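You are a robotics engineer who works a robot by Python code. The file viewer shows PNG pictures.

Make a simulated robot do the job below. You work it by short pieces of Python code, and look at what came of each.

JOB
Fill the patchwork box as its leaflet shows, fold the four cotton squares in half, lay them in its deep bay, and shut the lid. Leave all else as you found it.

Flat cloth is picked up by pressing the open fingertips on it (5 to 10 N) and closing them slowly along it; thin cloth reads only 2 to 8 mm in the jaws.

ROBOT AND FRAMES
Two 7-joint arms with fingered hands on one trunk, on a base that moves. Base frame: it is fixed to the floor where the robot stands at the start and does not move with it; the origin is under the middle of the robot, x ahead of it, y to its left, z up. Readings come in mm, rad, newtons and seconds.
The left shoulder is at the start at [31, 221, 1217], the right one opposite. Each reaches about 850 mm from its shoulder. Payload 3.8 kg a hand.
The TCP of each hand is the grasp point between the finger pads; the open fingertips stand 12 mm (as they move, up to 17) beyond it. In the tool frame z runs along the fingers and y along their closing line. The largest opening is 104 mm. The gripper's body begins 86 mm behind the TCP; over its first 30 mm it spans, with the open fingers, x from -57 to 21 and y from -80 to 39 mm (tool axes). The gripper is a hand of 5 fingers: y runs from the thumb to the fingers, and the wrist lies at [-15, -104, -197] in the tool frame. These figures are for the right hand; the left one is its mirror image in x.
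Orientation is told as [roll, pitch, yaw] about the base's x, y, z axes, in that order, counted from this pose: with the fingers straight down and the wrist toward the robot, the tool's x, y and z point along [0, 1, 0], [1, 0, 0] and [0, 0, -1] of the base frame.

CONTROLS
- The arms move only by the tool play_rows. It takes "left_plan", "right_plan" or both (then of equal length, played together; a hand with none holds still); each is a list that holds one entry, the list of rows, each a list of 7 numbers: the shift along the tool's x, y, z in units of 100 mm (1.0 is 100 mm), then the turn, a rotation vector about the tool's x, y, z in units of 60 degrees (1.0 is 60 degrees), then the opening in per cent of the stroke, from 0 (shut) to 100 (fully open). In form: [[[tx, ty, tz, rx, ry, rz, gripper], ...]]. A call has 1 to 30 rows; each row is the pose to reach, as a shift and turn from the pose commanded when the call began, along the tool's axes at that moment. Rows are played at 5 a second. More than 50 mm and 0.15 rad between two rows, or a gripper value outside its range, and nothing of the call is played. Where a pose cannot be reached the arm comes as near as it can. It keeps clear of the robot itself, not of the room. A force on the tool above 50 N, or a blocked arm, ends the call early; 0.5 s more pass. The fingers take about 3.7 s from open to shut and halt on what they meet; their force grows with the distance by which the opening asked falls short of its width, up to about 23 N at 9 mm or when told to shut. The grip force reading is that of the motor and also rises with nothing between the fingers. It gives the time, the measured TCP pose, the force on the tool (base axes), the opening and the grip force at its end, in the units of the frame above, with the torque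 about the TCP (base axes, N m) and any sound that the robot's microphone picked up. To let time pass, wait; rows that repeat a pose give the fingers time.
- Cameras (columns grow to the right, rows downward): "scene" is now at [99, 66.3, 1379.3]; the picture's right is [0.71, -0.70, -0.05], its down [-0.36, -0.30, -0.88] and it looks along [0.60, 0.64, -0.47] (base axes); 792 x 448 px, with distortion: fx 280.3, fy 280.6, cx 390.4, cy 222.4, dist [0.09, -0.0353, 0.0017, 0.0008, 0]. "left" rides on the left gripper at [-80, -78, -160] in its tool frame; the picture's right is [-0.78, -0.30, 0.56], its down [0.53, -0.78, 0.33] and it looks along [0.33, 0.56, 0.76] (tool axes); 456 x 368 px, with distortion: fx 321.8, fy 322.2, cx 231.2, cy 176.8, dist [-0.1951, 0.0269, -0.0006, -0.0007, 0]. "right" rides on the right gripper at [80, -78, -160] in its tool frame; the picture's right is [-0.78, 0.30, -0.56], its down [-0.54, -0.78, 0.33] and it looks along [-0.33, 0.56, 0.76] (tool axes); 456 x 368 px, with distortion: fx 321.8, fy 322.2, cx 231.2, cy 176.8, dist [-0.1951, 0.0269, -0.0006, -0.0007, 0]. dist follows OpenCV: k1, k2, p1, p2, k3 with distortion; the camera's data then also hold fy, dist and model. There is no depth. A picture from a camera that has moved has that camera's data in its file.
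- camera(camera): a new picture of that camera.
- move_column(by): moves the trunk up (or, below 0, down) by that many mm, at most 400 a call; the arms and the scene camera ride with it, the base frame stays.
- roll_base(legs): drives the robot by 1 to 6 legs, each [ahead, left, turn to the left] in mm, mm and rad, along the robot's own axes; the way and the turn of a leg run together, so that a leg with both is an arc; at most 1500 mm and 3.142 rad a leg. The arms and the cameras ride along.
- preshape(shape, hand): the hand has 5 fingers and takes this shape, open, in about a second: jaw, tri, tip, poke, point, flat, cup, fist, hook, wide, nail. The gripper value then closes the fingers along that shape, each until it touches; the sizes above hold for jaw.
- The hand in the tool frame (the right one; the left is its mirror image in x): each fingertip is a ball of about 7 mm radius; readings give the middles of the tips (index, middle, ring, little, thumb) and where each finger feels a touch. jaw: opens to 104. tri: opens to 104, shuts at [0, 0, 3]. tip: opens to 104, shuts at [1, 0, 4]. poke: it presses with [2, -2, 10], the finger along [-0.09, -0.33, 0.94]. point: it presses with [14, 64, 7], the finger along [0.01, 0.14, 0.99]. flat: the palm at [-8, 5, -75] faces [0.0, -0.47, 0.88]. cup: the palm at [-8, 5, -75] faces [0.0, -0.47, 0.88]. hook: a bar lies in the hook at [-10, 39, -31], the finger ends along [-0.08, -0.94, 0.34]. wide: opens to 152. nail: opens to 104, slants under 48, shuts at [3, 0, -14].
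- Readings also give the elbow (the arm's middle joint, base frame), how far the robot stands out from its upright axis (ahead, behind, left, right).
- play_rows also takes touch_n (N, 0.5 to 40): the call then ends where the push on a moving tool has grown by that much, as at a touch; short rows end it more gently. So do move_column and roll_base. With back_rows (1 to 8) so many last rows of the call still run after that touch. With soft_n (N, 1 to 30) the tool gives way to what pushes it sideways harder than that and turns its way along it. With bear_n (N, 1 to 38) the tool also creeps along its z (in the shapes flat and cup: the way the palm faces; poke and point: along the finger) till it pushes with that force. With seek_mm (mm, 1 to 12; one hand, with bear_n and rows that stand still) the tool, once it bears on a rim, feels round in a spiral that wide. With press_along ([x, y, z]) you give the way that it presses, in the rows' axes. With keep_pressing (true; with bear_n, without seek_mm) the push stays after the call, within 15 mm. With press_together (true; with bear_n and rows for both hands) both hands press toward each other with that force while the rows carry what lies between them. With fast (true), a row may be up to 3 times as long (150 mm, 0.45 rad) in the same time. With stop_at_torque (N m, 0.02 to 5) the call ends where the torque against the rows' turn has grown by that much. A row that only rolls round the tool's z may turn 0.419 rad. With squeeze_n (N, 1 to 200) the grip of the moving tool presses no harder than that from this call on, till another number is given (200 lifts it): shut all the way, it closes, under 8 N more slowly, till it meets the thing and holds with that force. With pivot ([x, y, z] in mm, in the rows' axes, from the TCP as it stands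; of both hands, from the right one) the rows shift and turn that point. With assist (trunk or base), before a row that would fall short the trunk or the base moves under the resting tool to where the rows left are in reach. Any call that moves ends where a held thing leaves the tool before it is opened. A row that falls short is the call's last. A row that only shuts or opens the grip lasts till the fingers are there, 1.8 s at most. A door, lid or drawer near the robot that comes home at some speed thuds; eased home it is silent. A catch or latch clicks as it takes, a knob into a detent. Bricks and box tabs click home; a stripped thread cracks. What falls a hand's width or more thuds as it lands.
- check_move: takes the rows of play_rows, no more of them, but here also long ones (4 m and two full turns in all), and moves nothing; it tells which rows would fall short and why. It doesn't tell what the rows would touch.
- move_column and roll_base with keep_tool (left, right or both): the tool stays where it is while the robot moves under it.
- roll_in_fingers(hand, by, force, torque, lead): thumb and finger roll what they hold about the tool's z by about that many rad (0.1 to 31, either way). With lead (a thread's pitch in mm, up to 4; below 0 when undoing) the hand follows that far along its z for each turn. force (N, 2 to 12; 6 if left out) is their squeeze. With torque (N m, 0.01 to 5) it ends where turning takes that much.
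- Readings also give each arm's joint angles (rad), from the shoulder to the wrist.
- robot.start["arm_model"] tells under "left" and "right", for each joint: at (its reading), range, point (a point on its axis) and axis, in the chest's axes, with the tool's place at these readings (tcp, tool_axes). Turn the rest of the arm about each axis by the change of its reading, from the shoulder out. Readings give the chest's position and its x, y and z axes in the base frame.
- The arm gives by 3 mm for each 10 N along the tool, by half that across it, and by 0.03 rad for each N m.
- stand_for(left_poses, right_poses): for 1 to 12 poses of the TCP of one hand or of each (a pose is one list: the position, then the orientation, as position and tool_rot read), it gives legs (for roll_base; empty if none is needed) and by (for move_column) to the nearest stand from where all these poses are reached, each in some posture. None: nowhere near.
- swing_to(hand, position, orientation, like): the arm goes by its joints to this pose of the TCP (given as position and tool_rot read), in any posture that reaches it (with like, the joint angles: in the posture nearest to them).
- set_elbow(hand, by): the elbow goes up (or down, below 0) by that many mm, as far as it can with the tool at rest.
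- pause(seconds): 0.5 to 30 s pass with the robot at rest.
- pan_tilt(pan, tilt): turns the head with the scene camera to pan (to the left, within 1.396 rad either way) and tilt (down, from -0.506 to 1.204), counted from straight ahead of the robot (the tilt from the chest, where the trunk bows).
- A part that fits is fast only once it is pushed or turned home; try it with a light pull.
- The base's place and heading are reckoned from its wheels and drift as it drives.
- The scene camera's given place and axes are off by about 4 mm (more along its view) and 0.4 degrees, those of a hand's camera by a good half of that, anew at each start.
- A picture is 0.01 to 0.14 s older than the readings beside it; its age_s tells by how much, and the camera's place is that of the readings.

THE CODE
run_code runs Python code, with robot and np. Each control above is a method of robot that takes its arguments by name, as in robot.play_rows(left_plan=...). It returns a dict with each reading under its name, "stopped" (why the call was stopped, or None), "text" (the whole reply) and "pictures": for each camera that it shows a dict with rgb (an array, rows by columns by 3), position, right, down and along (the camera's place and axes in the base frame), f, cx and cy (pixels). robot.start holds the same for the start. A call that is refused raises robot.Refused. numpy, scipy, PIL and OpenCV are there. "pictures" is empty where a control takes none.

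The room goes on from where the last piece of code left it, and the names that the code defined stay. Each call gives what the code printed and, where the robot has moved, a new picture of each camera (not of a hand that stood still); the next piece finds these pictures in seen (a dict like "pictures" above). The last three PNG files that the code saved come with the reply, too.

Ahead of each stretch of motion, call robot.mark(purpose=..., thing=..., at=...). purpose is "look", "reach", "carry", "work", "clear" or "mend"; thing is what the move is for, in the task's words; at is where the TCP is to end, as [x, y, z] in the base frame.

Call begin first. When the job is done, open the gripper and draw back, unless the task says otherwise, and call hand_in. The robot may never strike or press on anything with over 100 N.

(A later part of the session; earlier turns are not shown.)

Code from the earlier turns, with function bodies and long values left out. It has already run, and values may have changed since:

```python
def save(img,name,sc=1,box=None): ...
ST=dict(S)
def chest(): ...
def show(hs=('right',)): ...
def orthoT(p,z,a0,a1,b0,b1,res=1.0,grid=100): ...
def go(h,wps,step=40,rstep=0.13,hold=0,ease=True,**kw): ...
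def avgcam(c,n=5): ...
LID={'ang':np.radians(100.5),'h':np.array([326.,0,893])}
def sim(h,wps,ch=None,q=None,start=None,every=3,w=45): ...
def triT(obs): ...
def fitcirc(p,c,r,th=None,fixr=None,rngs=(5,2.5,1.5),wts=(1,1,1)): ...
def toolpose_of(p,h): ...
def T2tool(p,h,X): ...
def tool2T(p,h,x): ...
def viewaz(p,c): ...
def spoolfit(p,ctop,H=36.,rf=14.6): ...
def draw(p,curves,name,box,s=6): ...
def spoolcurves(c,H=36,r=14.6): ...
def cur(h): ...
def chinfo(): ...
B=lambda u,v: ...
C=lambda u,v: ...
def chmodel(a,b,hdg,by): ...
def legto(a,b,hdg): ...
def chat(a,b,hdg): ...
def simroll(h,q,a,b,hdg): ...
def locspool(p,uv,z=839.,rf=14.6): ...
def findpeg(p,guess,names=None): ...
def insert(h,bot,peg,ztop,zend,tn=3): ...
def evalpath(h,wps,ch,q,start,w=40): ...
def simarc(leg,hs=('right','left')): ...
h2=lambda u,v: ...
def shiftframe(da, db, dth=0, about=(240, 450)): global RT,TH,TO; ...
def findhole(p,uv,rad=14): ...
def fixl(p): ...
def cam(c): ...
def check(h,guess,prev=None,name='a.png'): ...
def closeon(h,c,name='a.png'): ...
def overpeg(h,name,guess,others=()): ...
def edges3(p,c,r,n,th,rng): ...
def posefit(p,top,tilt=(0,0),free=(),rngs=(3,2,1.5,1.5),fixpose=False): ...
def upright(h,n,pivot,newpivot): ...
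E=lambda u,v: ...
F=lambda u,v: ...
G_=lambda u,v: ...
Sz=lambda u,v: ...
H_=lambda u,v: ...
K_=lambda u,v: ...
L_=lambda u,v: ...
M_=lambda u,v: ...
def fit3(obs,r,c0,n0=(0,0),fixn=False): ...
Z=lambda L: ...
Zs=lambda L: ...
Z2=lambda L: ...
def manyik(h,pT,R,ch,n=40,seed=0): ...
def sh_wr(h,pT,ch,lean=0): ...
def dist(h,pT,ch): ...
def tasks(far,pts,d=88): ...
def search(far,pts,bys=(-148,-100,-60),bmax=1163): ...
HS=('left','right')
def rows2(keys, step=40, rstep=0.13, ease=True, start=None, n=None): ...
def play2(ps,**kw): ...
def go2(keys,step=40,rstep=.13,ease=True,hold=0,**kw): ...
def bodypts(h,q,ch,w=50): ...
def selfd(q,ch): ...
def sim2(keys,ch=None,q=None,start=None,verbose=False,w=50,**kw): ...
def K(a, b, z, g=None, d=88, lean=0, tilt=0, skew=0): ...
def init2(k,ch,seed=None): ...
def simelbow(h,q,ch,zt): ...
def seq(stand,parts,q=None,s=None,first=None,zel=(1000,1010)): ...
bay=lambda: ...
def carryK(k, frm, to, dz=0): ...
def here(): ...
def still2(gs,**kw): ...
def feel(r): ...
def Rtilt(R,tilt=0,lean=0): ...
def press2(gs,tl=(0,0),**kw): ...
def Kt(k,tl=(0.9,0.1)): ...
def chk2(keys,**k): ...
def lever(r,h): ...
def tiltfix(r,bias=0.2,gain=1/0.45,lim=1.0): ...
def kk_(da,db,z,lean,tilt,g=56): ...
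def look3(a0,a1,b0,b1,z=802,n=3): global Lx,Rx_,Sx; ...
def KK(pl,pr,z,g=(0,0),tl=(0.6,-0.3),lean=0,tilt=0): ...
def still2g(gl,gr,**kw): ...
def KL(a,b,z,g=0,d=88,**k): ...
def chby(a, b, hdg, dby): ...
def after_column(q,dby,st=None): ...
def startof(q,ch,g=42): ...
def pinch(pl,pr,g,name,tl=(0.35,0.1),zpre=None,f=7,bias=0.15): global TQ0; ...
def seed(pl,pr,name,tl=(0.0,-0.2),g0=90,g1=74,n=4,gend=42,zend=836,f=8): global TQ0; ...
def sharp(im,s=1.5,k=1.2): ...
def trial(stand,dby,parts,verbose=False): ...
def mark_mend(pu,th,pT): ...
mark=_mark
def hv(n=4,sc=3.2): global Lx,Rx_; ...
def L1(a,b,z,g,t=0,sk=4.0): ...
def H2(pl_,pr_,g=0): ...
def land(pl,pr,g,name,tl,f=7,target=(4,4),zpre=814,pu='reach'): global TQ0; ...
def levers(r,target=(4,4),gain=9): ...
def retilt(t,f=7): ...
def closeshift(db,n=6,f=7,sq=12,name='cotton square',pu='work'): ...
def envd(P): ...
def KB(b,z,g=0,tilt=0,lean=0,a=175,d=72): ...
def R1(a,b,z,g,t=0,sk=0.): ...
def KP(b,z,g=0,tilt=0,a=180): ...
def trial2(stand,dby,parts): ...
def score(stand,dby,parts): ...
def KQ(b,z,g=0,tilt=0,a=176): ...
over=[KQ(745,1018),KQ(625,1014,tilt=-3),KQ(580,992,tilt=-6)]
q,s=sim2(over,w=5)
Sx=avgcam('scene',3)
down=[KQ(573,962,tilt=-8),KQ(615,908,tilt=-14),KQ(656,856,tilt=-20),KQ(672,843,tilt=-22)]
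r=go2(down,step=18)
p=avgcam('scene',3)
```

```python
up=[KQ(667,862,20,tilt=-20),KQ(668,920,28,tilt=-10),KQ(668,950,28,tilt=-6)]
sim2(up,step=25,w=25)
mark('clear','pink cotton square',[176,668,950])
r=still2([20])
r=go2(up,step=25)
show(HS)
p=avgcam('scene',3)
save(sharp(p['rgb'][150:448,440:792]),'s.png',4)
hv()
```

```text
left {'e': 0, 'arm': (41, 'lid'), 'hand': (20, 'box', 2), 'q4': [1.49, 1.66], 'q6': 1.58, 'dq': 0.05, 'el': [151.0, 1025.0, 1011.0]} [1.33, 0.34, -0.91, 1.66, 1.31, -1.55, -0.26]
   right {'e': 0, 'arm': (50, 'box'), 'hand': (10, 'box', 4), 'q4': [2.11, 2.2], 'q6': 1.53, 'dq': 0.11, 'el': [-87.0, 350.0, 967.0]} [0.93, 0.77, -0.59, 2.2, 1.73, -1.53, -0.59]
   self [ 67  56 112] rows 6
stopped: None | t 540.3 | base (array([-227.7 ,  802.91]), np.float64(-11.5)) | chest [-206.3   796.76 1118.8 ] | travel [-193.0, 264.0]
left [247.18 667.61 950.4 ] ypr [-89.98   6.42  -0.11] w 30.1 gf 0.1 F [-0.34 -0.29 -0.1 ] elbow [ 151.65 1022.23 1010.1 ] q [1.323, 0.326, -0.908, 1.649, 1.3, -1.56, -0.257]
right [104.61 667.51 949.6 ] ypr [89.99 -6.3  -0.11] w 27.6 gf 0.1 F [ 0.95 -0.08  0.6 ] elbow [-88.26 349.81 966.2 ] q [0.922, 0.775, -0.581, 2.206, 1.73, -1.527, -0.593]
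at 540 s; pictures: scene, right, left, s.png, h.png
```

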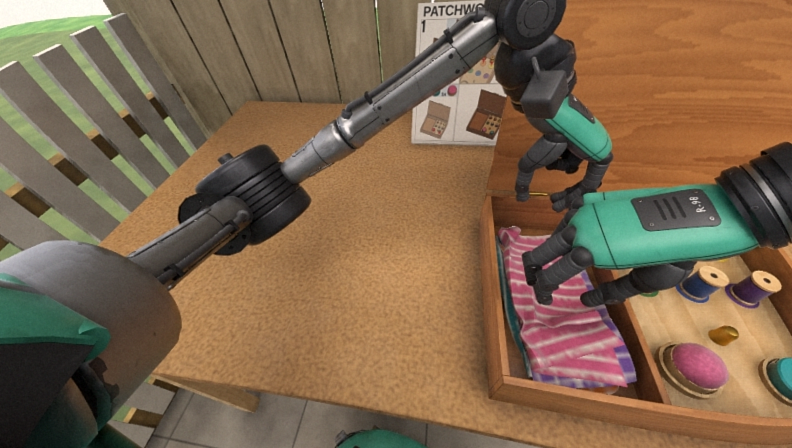

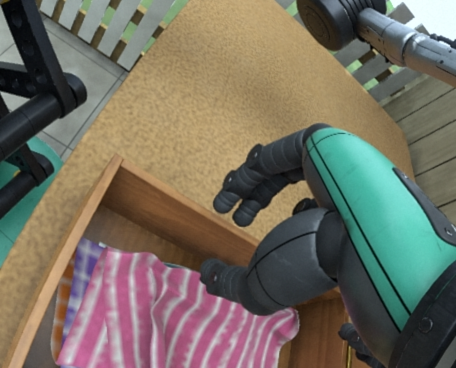

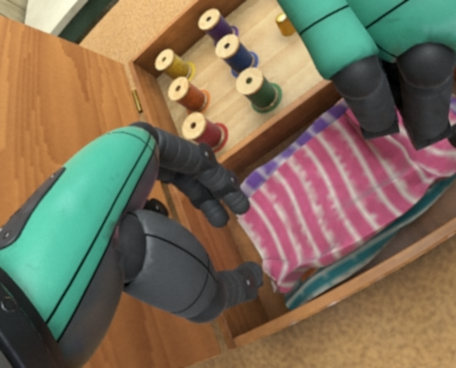

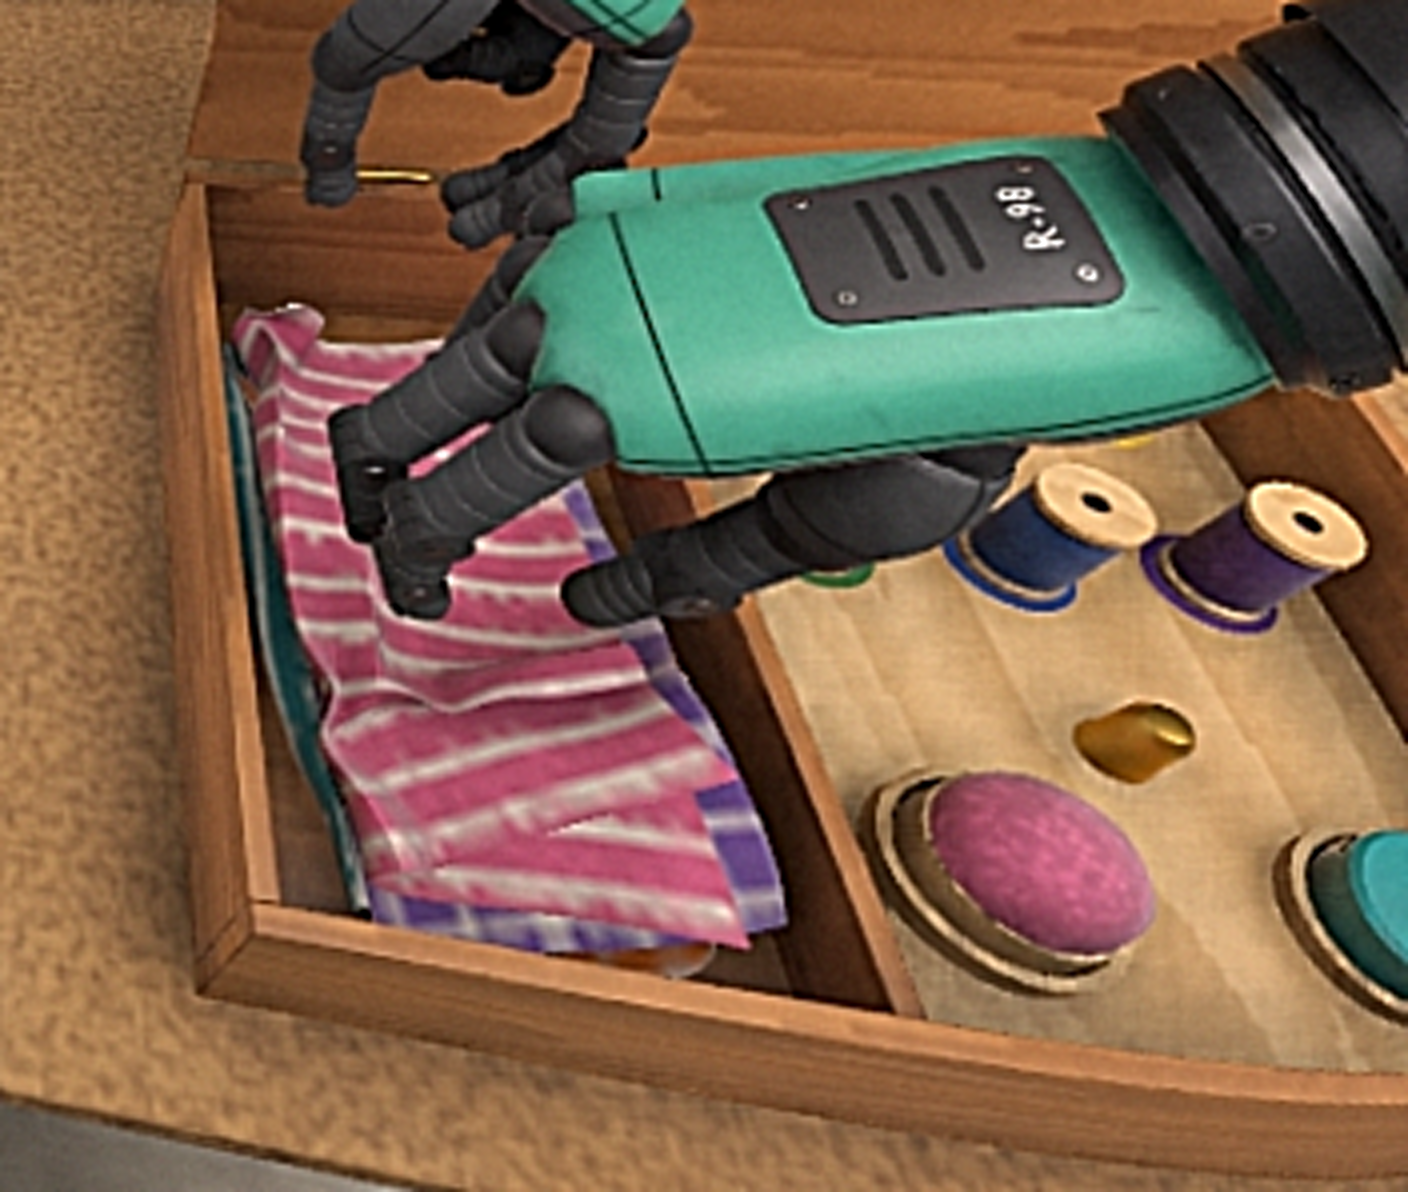

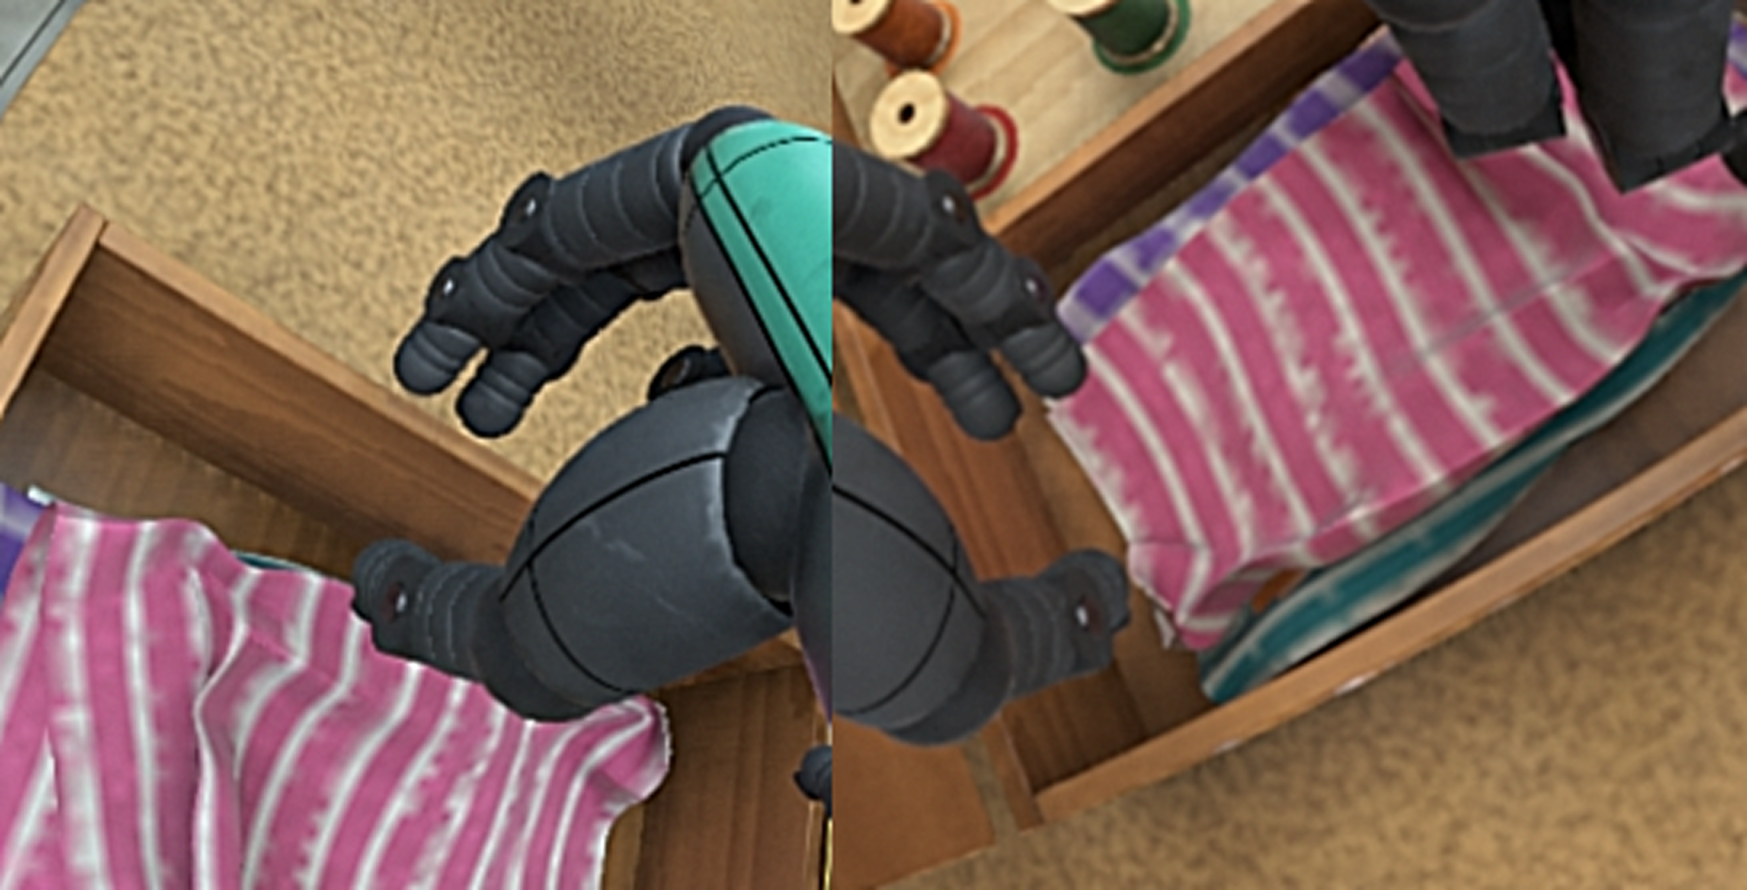

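```python
Sx=avgcam('scene',5); Rx_=avgcam('right',5); Lx=avgcam('left',5)
save(np.hstack([orthoT(p_,840,20,330,530,730,0.4,20) for p_ in (Sx,Rx_,Lx)]),'o.png')
save(sharp(Sx['rgb'][290:410,500:660]),'s.png',8)
save(sharp(Rx_['rgb'][220:368,30:310]),'r.png',5)
```

```text
at 540 s; pictures: o.png, s.png, r.png
```

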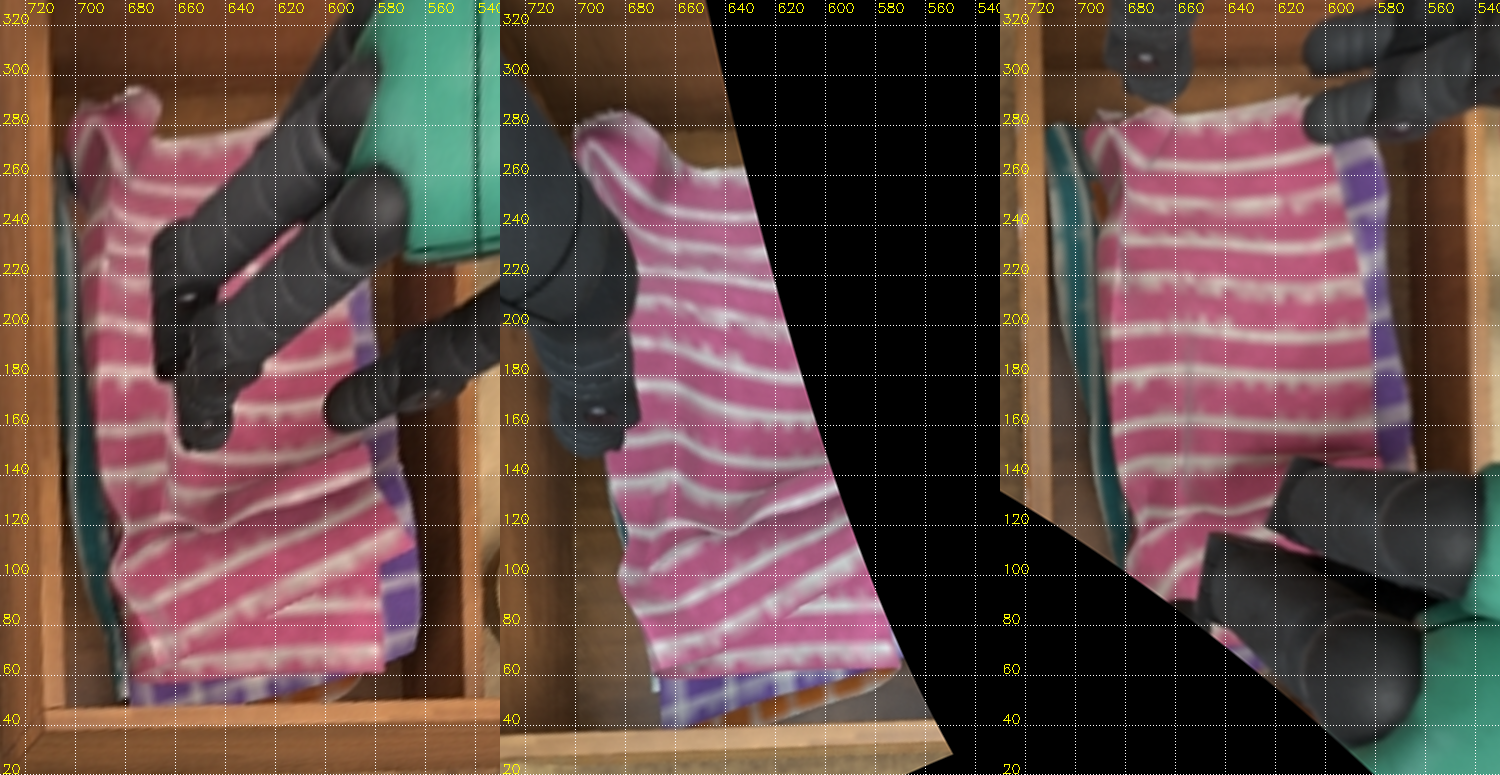

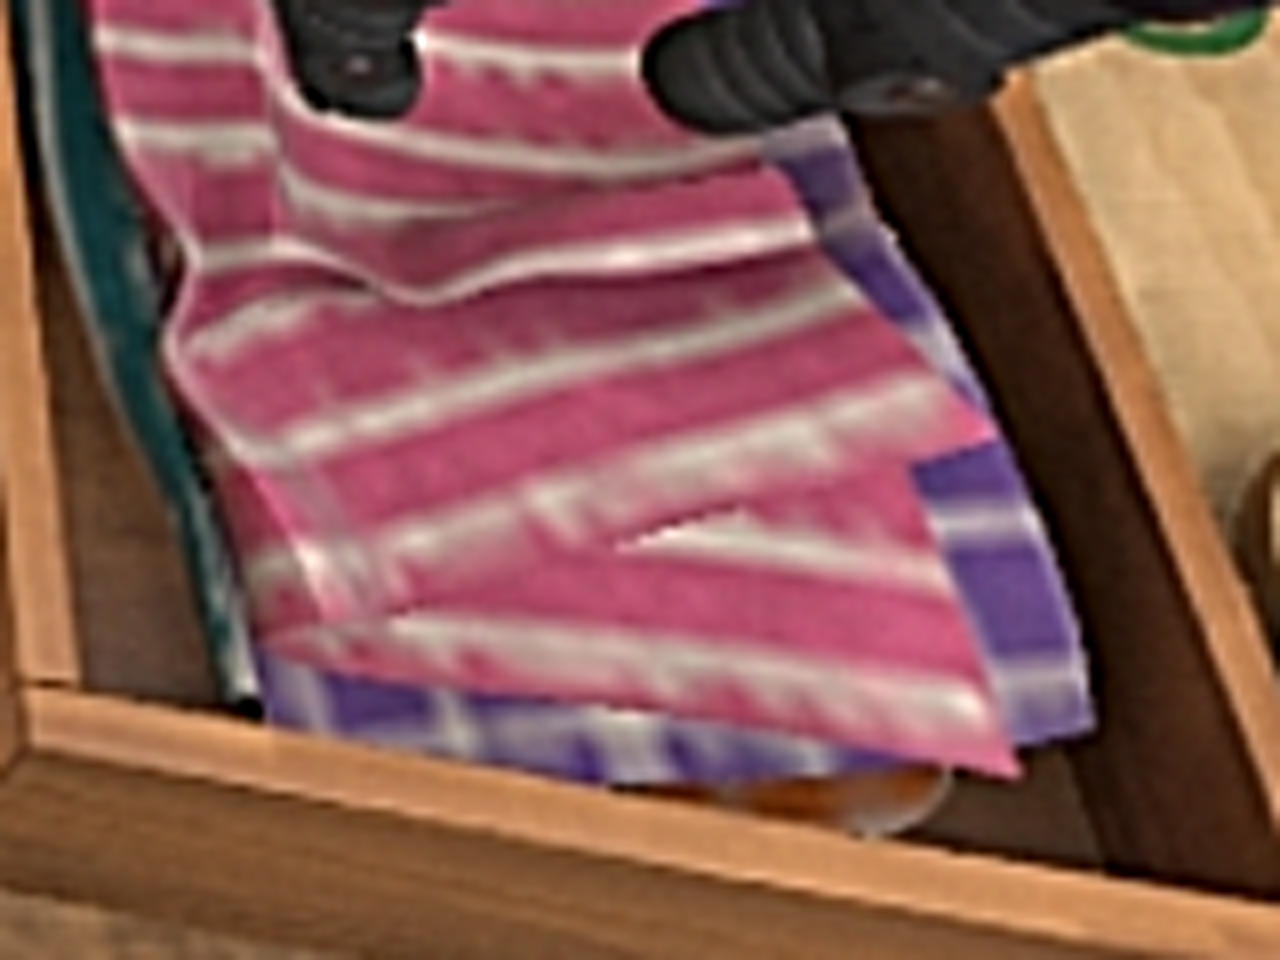

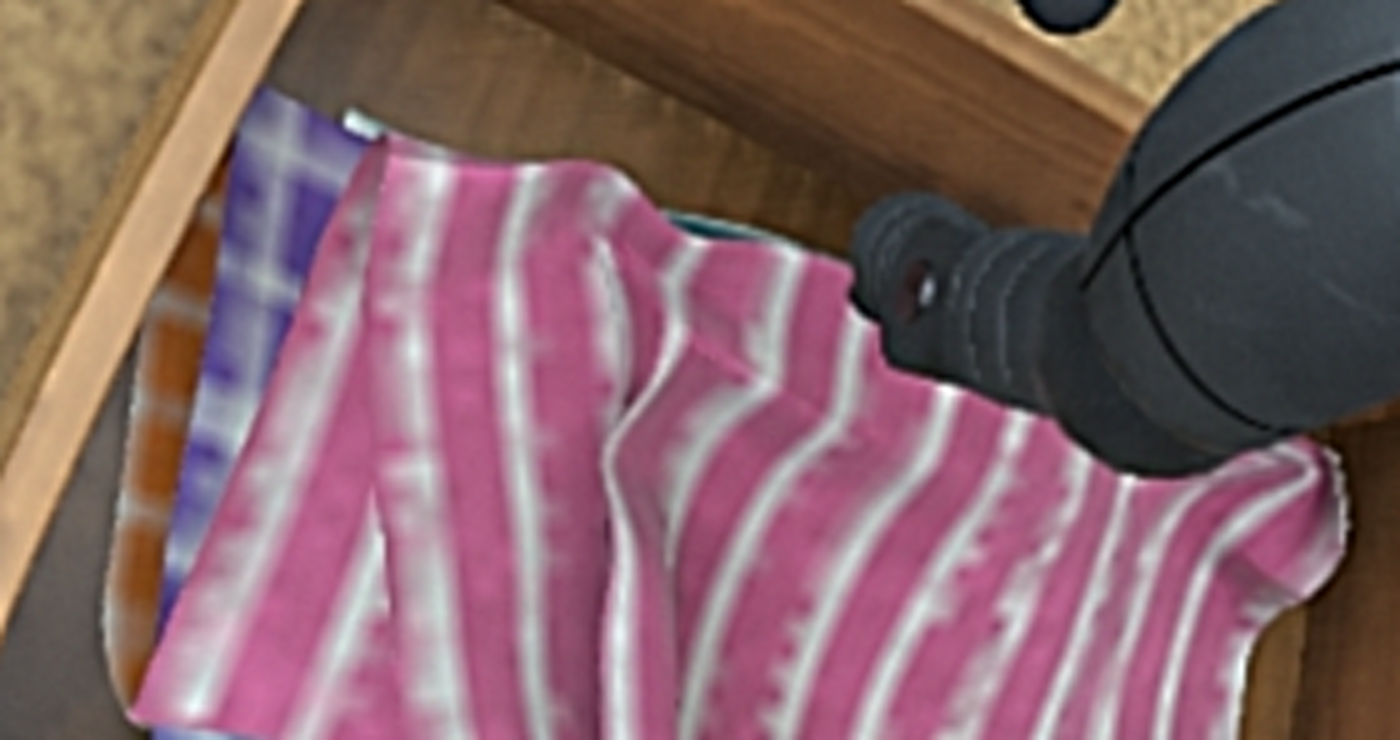

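```python
print(LID)
S=lambda x,y:(x/8+500,y/8+290); Rr=lambda x,y:(x/5+30,y/5+220)
print('lower corner',triT([(Sx,S(1020,778)),(Rx_,Rr(130,718))]))
print('crease near',triT([(Sx,S(255,640)),(Rx_,Rr(385,140))]))
print('stripe cross',triT([(Sx,S(615,548)),(Rx_,Rr(375,490))]))
print('ridge kink',triT([(Sx,S(420,300)),(Rx_,Rr(608,455))]))
print('blob',triT([(Sx,S(545,500)),(Rx_,Rr(410,465))]))
```

```text
{'ang': np.float64(1.7540558982543013), 'h': array([326.,   0., 893.])}
lower corner (array([ 64.96, 569.64, 828.11]), [0.5, 0.5])
crease near (array([ 63.46, 672.85, 825.06]), [0.1, 0.1])
stripe cross (array([ 86.64, 618.03, 828.55]), [0.3, 0.3])
ridge kink (array([121.84, 639.81, 829.04]), [0.5, 0.5])
blob (array([ 92.37, 625.13, 824.95]), [1.5, 1.5])
at 540 s; pictures: none, as the robot has not moved
```

```python
w1=[R1(111,612,895,0,0),R1(113,595,862,0,0),R1(113,594,836,0,0)]
w2=[R1(94,591,835,0,0),R1(75,589,835,0,0)]
q=sim('right',w1+w2,every=2,w=5)
print(selfd({'left':np.array(ST['left_joint angles']),'right':q},chest()))
```

```text
0 [106. 651. 938.] e0 el [-98. 344. 967.] ((81, 'box'), (66, 'box', 0)) [0.9, 0.81, -0.57, 2.2, 1.73, -1.54, -0.64]
2 [112. 604. 884.] e0 el [-131.  329.  969.] ((102, 'box'), (46, 'tray', 2)) [0.78, 0.92, -0.58, 2.15, 1.67, -1.52, -0.81]
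4 [ 91. 591. 835.] e0 el [-170.  318.  970.] ((68, 'tray'), (18, 'tray', 7)) [0.61, 1.02, -0.56, 2.18, 1.64, -1.41, -0.93]
5 [ 75. 589. 835.] e0 el [-185.  311.  980.] ((68, 'tray'), (16, 'tray', 7)) [0.56, 1.08, -0.53, 2.24, 1.66, -1.37, -0.93]
(105, 66, 136)
at 540 s; pictures: none, as the robot has not moved
```

```python
mark('reach','pink cotton square',[113,594,836])
F0=np.array(ST['right_force']) if 'right_force' in ST else None
r=go('right',w1,step=18,hold=2)
show(('right',)); print(r['text'][-900:])
Sx=avgcam('scene',3); Rx_=avgcam('right',3); Lx=avgcam('left',3)
save(sharp(Sx['rgb'][230:420,480:720]),'s.png',6)
save(np.hstack([sharp(Rx_['rgb'][130:368,60:330]),sharp(Lx['rgb'][40:278,206:456])]),'h.png',3.2)
```

```text
stopped: None | t 542.9 | base (array([-227.7 ,  802.91]), np.float64(-11.5)) | chest [-206.39  796.8  1118.8 ] | travel [-193.0, 264.0]
right [113.61 593.51 836.3 ] ypr [89.82  0.11 -0.06] w 0.0 gf 17.7 F [ 1.14 -0.38  0.7 ] elbow [-150.37  328.38  961.1 ] q [0.682, 0.942, -0.599, 2.108, 1.611, -1.447, -0.923]
 [131.0, 1016.0, 1010.1]
right_position: [263.5, 607.3, 836.3]
right_tool_rot: [-0.001, 0.002, 1.969]
right_wrist_force: [1.2, 0.1, 0.7]
right_mean force: [1.21, 0.06, 0.62]
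right_wrist_torque: [-0.06, 0.14, 0.06]
right_gripper_width: 0.0
right_finger_force: 17.7
right_shape: tri
right_fingertips: [[8.7, 3.4, 4.1], [-12.0, -1.2, 1.0], [-25.0, -7.0, -64.4], [-36.5, -6.3, -69.3], [0.2, 1.1, 0.4]]
right_joint angles: [0.682, 0.942, -0.599, 2.108, 1.611, -1.447, -0.923]
right_elbow: [124.1, 260.1, 961.1]
right joints allow a turn about the tool's z of: [1.047, -1.396]
trunk travel left (down, up): [-193.0, 264.0]
robot x, y, heading: [-132.5, 666.7, 0.2]
stands out: [560.0, 360.0, 370.0, 530.0]
chest position: [-110.5, 669.4, 1118.8]
chest axes: [[0.9641, 0.1943, -0.1812], [-0.1975, 0.9803, 0.0001], [0.1776, 0.0357, 0.9835]]
head pan, tilt: [0.398, 0.681]
stops so far: 3, the hardest at 89 N
at 543 s; pictures: scene, right, s.png, h.png
```

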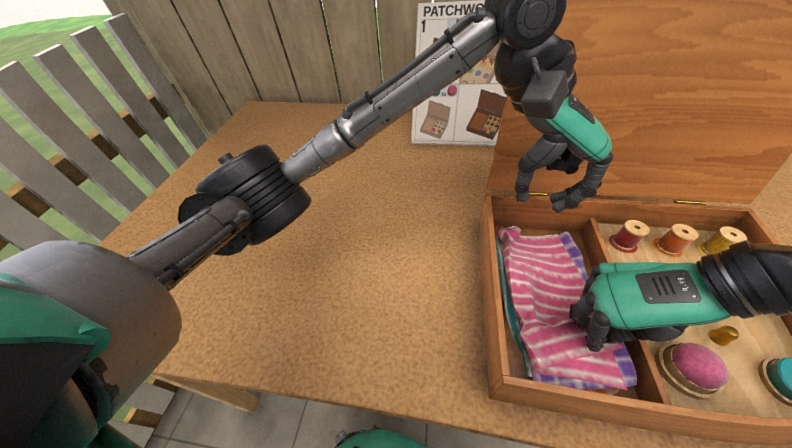

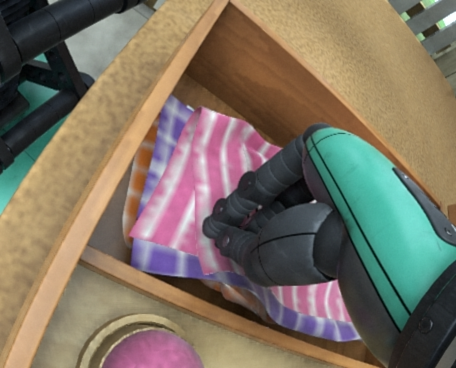

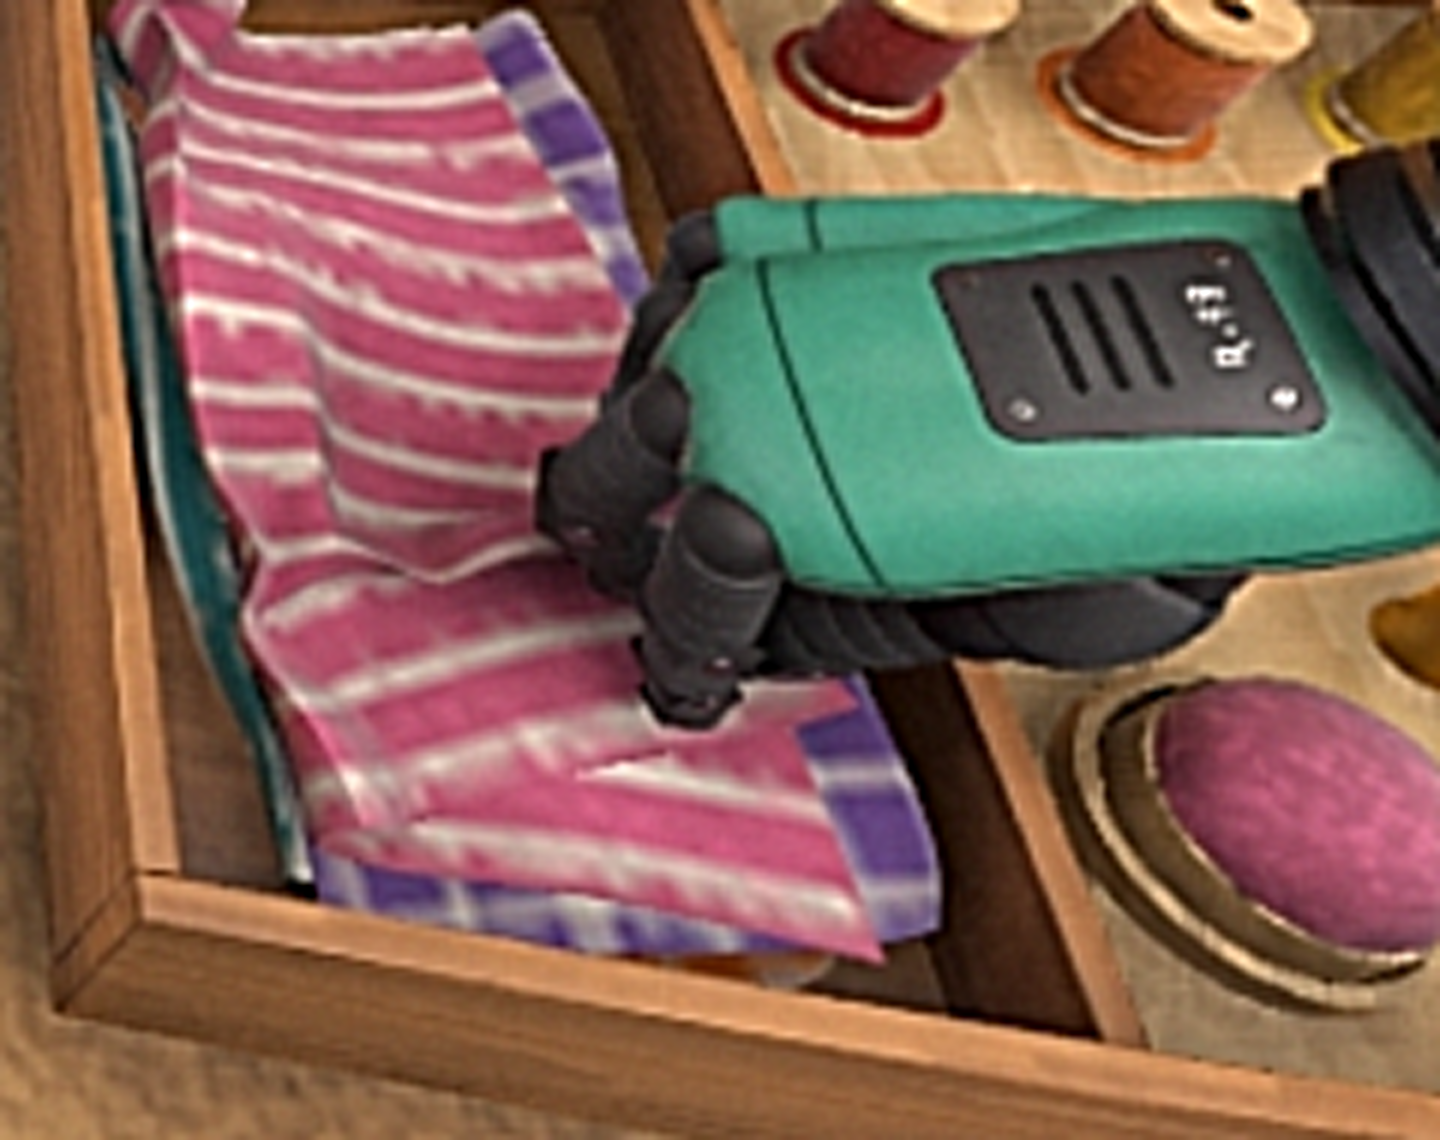

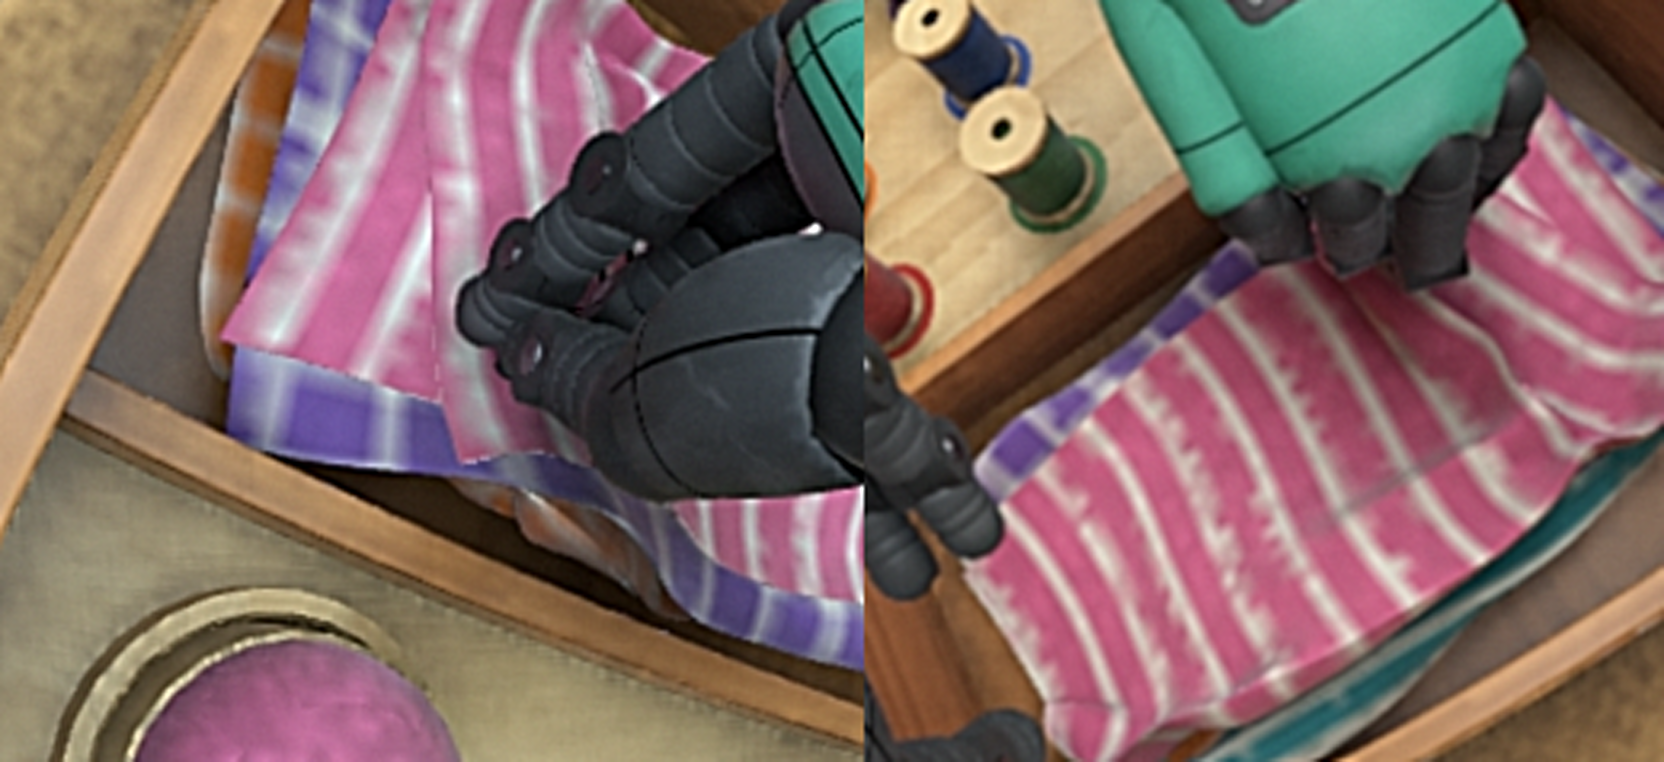

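```python
mark('work','pink cotton square',[94,591,832])
r=go('right',[R1(113,594,832,0,0),R1(94,591.5,831.5,0,0)],step=5,hold=2)
show(('right',)); print(ST['right_mean force'])
Sx=avgcam('scene',3); Rx_=avgcam('right',3); Lx=avgcam('left',3)
save(sharp(Sx['rgb'][230:420,480:720]),'s.png',6)
save(np.hstack([sharp(Rx_['rgb'][130:368,60:330]),sharp(Lx['rgb'][40:278,206:456])]),'h.png',3.2)
```

```text
stopped: None | t 544.8 | base (array([-227.7 ,  802.91]), np.float64(-11.5)) | chest [-206.26  796.86 1118.8 ] | travel [-193.0, 264.0]
right [ 94.11 591.57 831.5 ] ypr [90.33  0.   -0.11] w 0.0 gf 18.2 F [ 0.81 -0.13  0.6 ] elbow [-167.9   320.61  967.9 ] q [0.616, 1.005, -0.571, 2.173, 1.627, -1.408, -0.934]
[0.89, 0.19, 0.47]
at 545 s; pictures: scene, right, s.png, h.png
```

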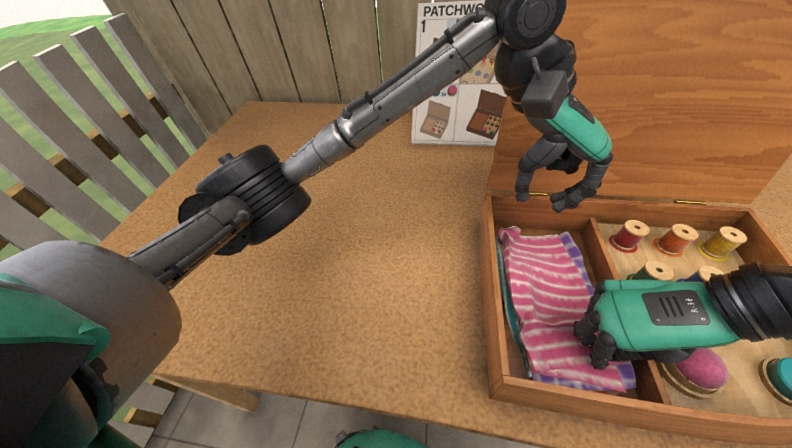

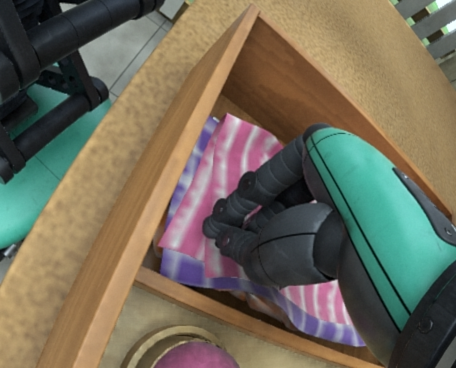

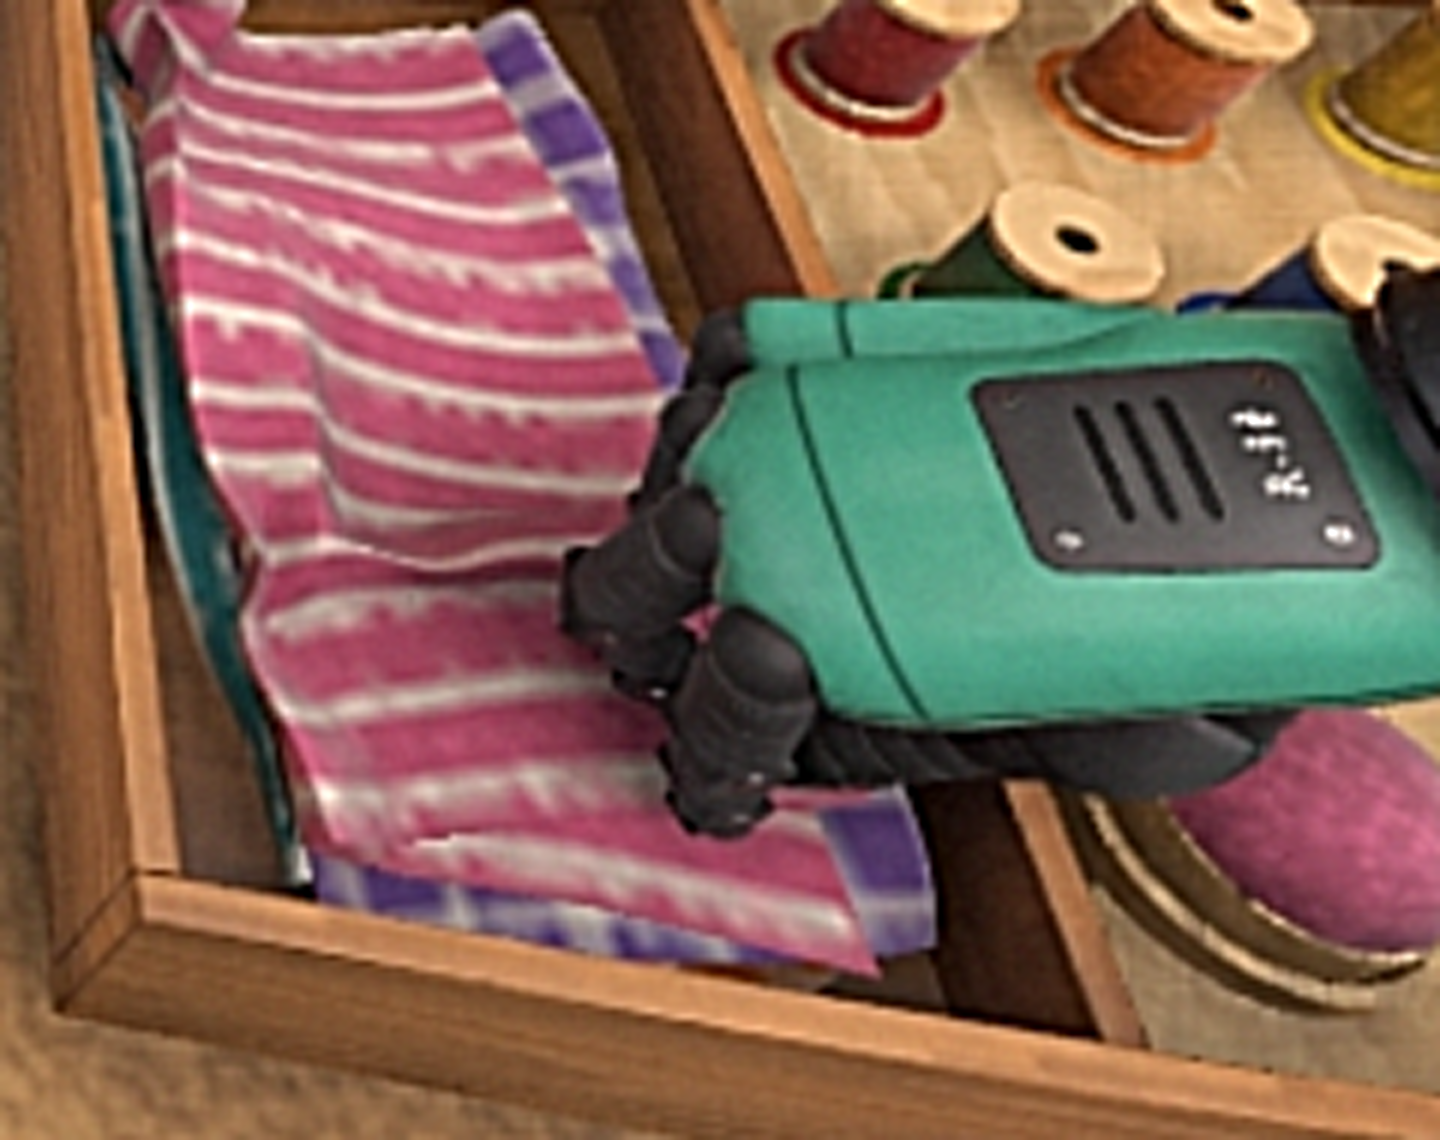

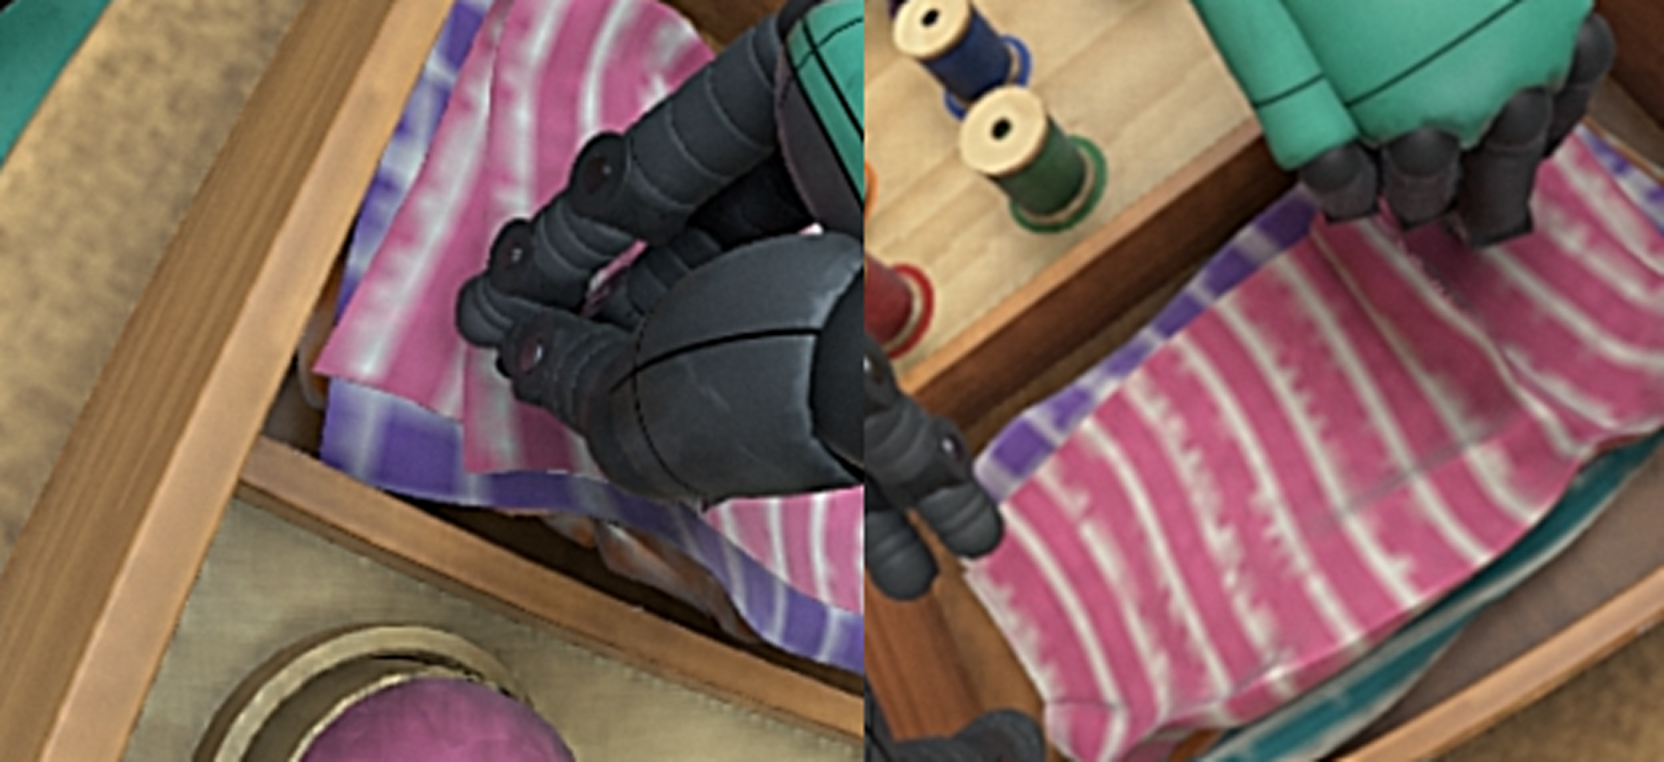

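```python
mark('work','pink cotton square',[71,593,831])
r=go('right',[R1(71,593,831.5,0,0)],step=5,hold=1)
mark('clear','pink cotton square',[80,590,905])
r=go('right',[R1(72,593,850,0,0),R1(80,590,905,12,0)],step=20)
show(('right',))
Sx=avgcam('scene',3); Rx_=avgcam('right',3); Lx=avgcam('left',3)
save(sharp(Sx['rgb'][210:420,480:720]),'s.png',5.5)
save(np.hstack([sharp(Rx_['rgb'][130:368,60:330]),sharp(Lx['rgb'][60:330,206:456])[:238]]),'h.png',3.2)
save(np.hstack([orthoT(p_,828,20,330,530,730,0.4,20) for p_ in (Sx,Rx_,Lx)]),'o.png')
```

```text
stopped: None | t 548.1 | base (array([-227.7 ,  802.91]), np.float64(-11.5)) | chest [-206.39  796.8  1118.8 ] | travel [-193.0, 264.0]
right [ 80.12 589.58 904.9 ] ypr [90.27  0.11 -0.11] w 13.0 gf 0.0 F [ 1.09 -0.25  0.5 ] elbow [-160.25  310.73  989.1 ] q [0.723, 1.044, -0.471, 2.26, 1.775, -1.51, -0.805]
at 548 s; pictures: scene, right, s.png, h.png, o.png
```

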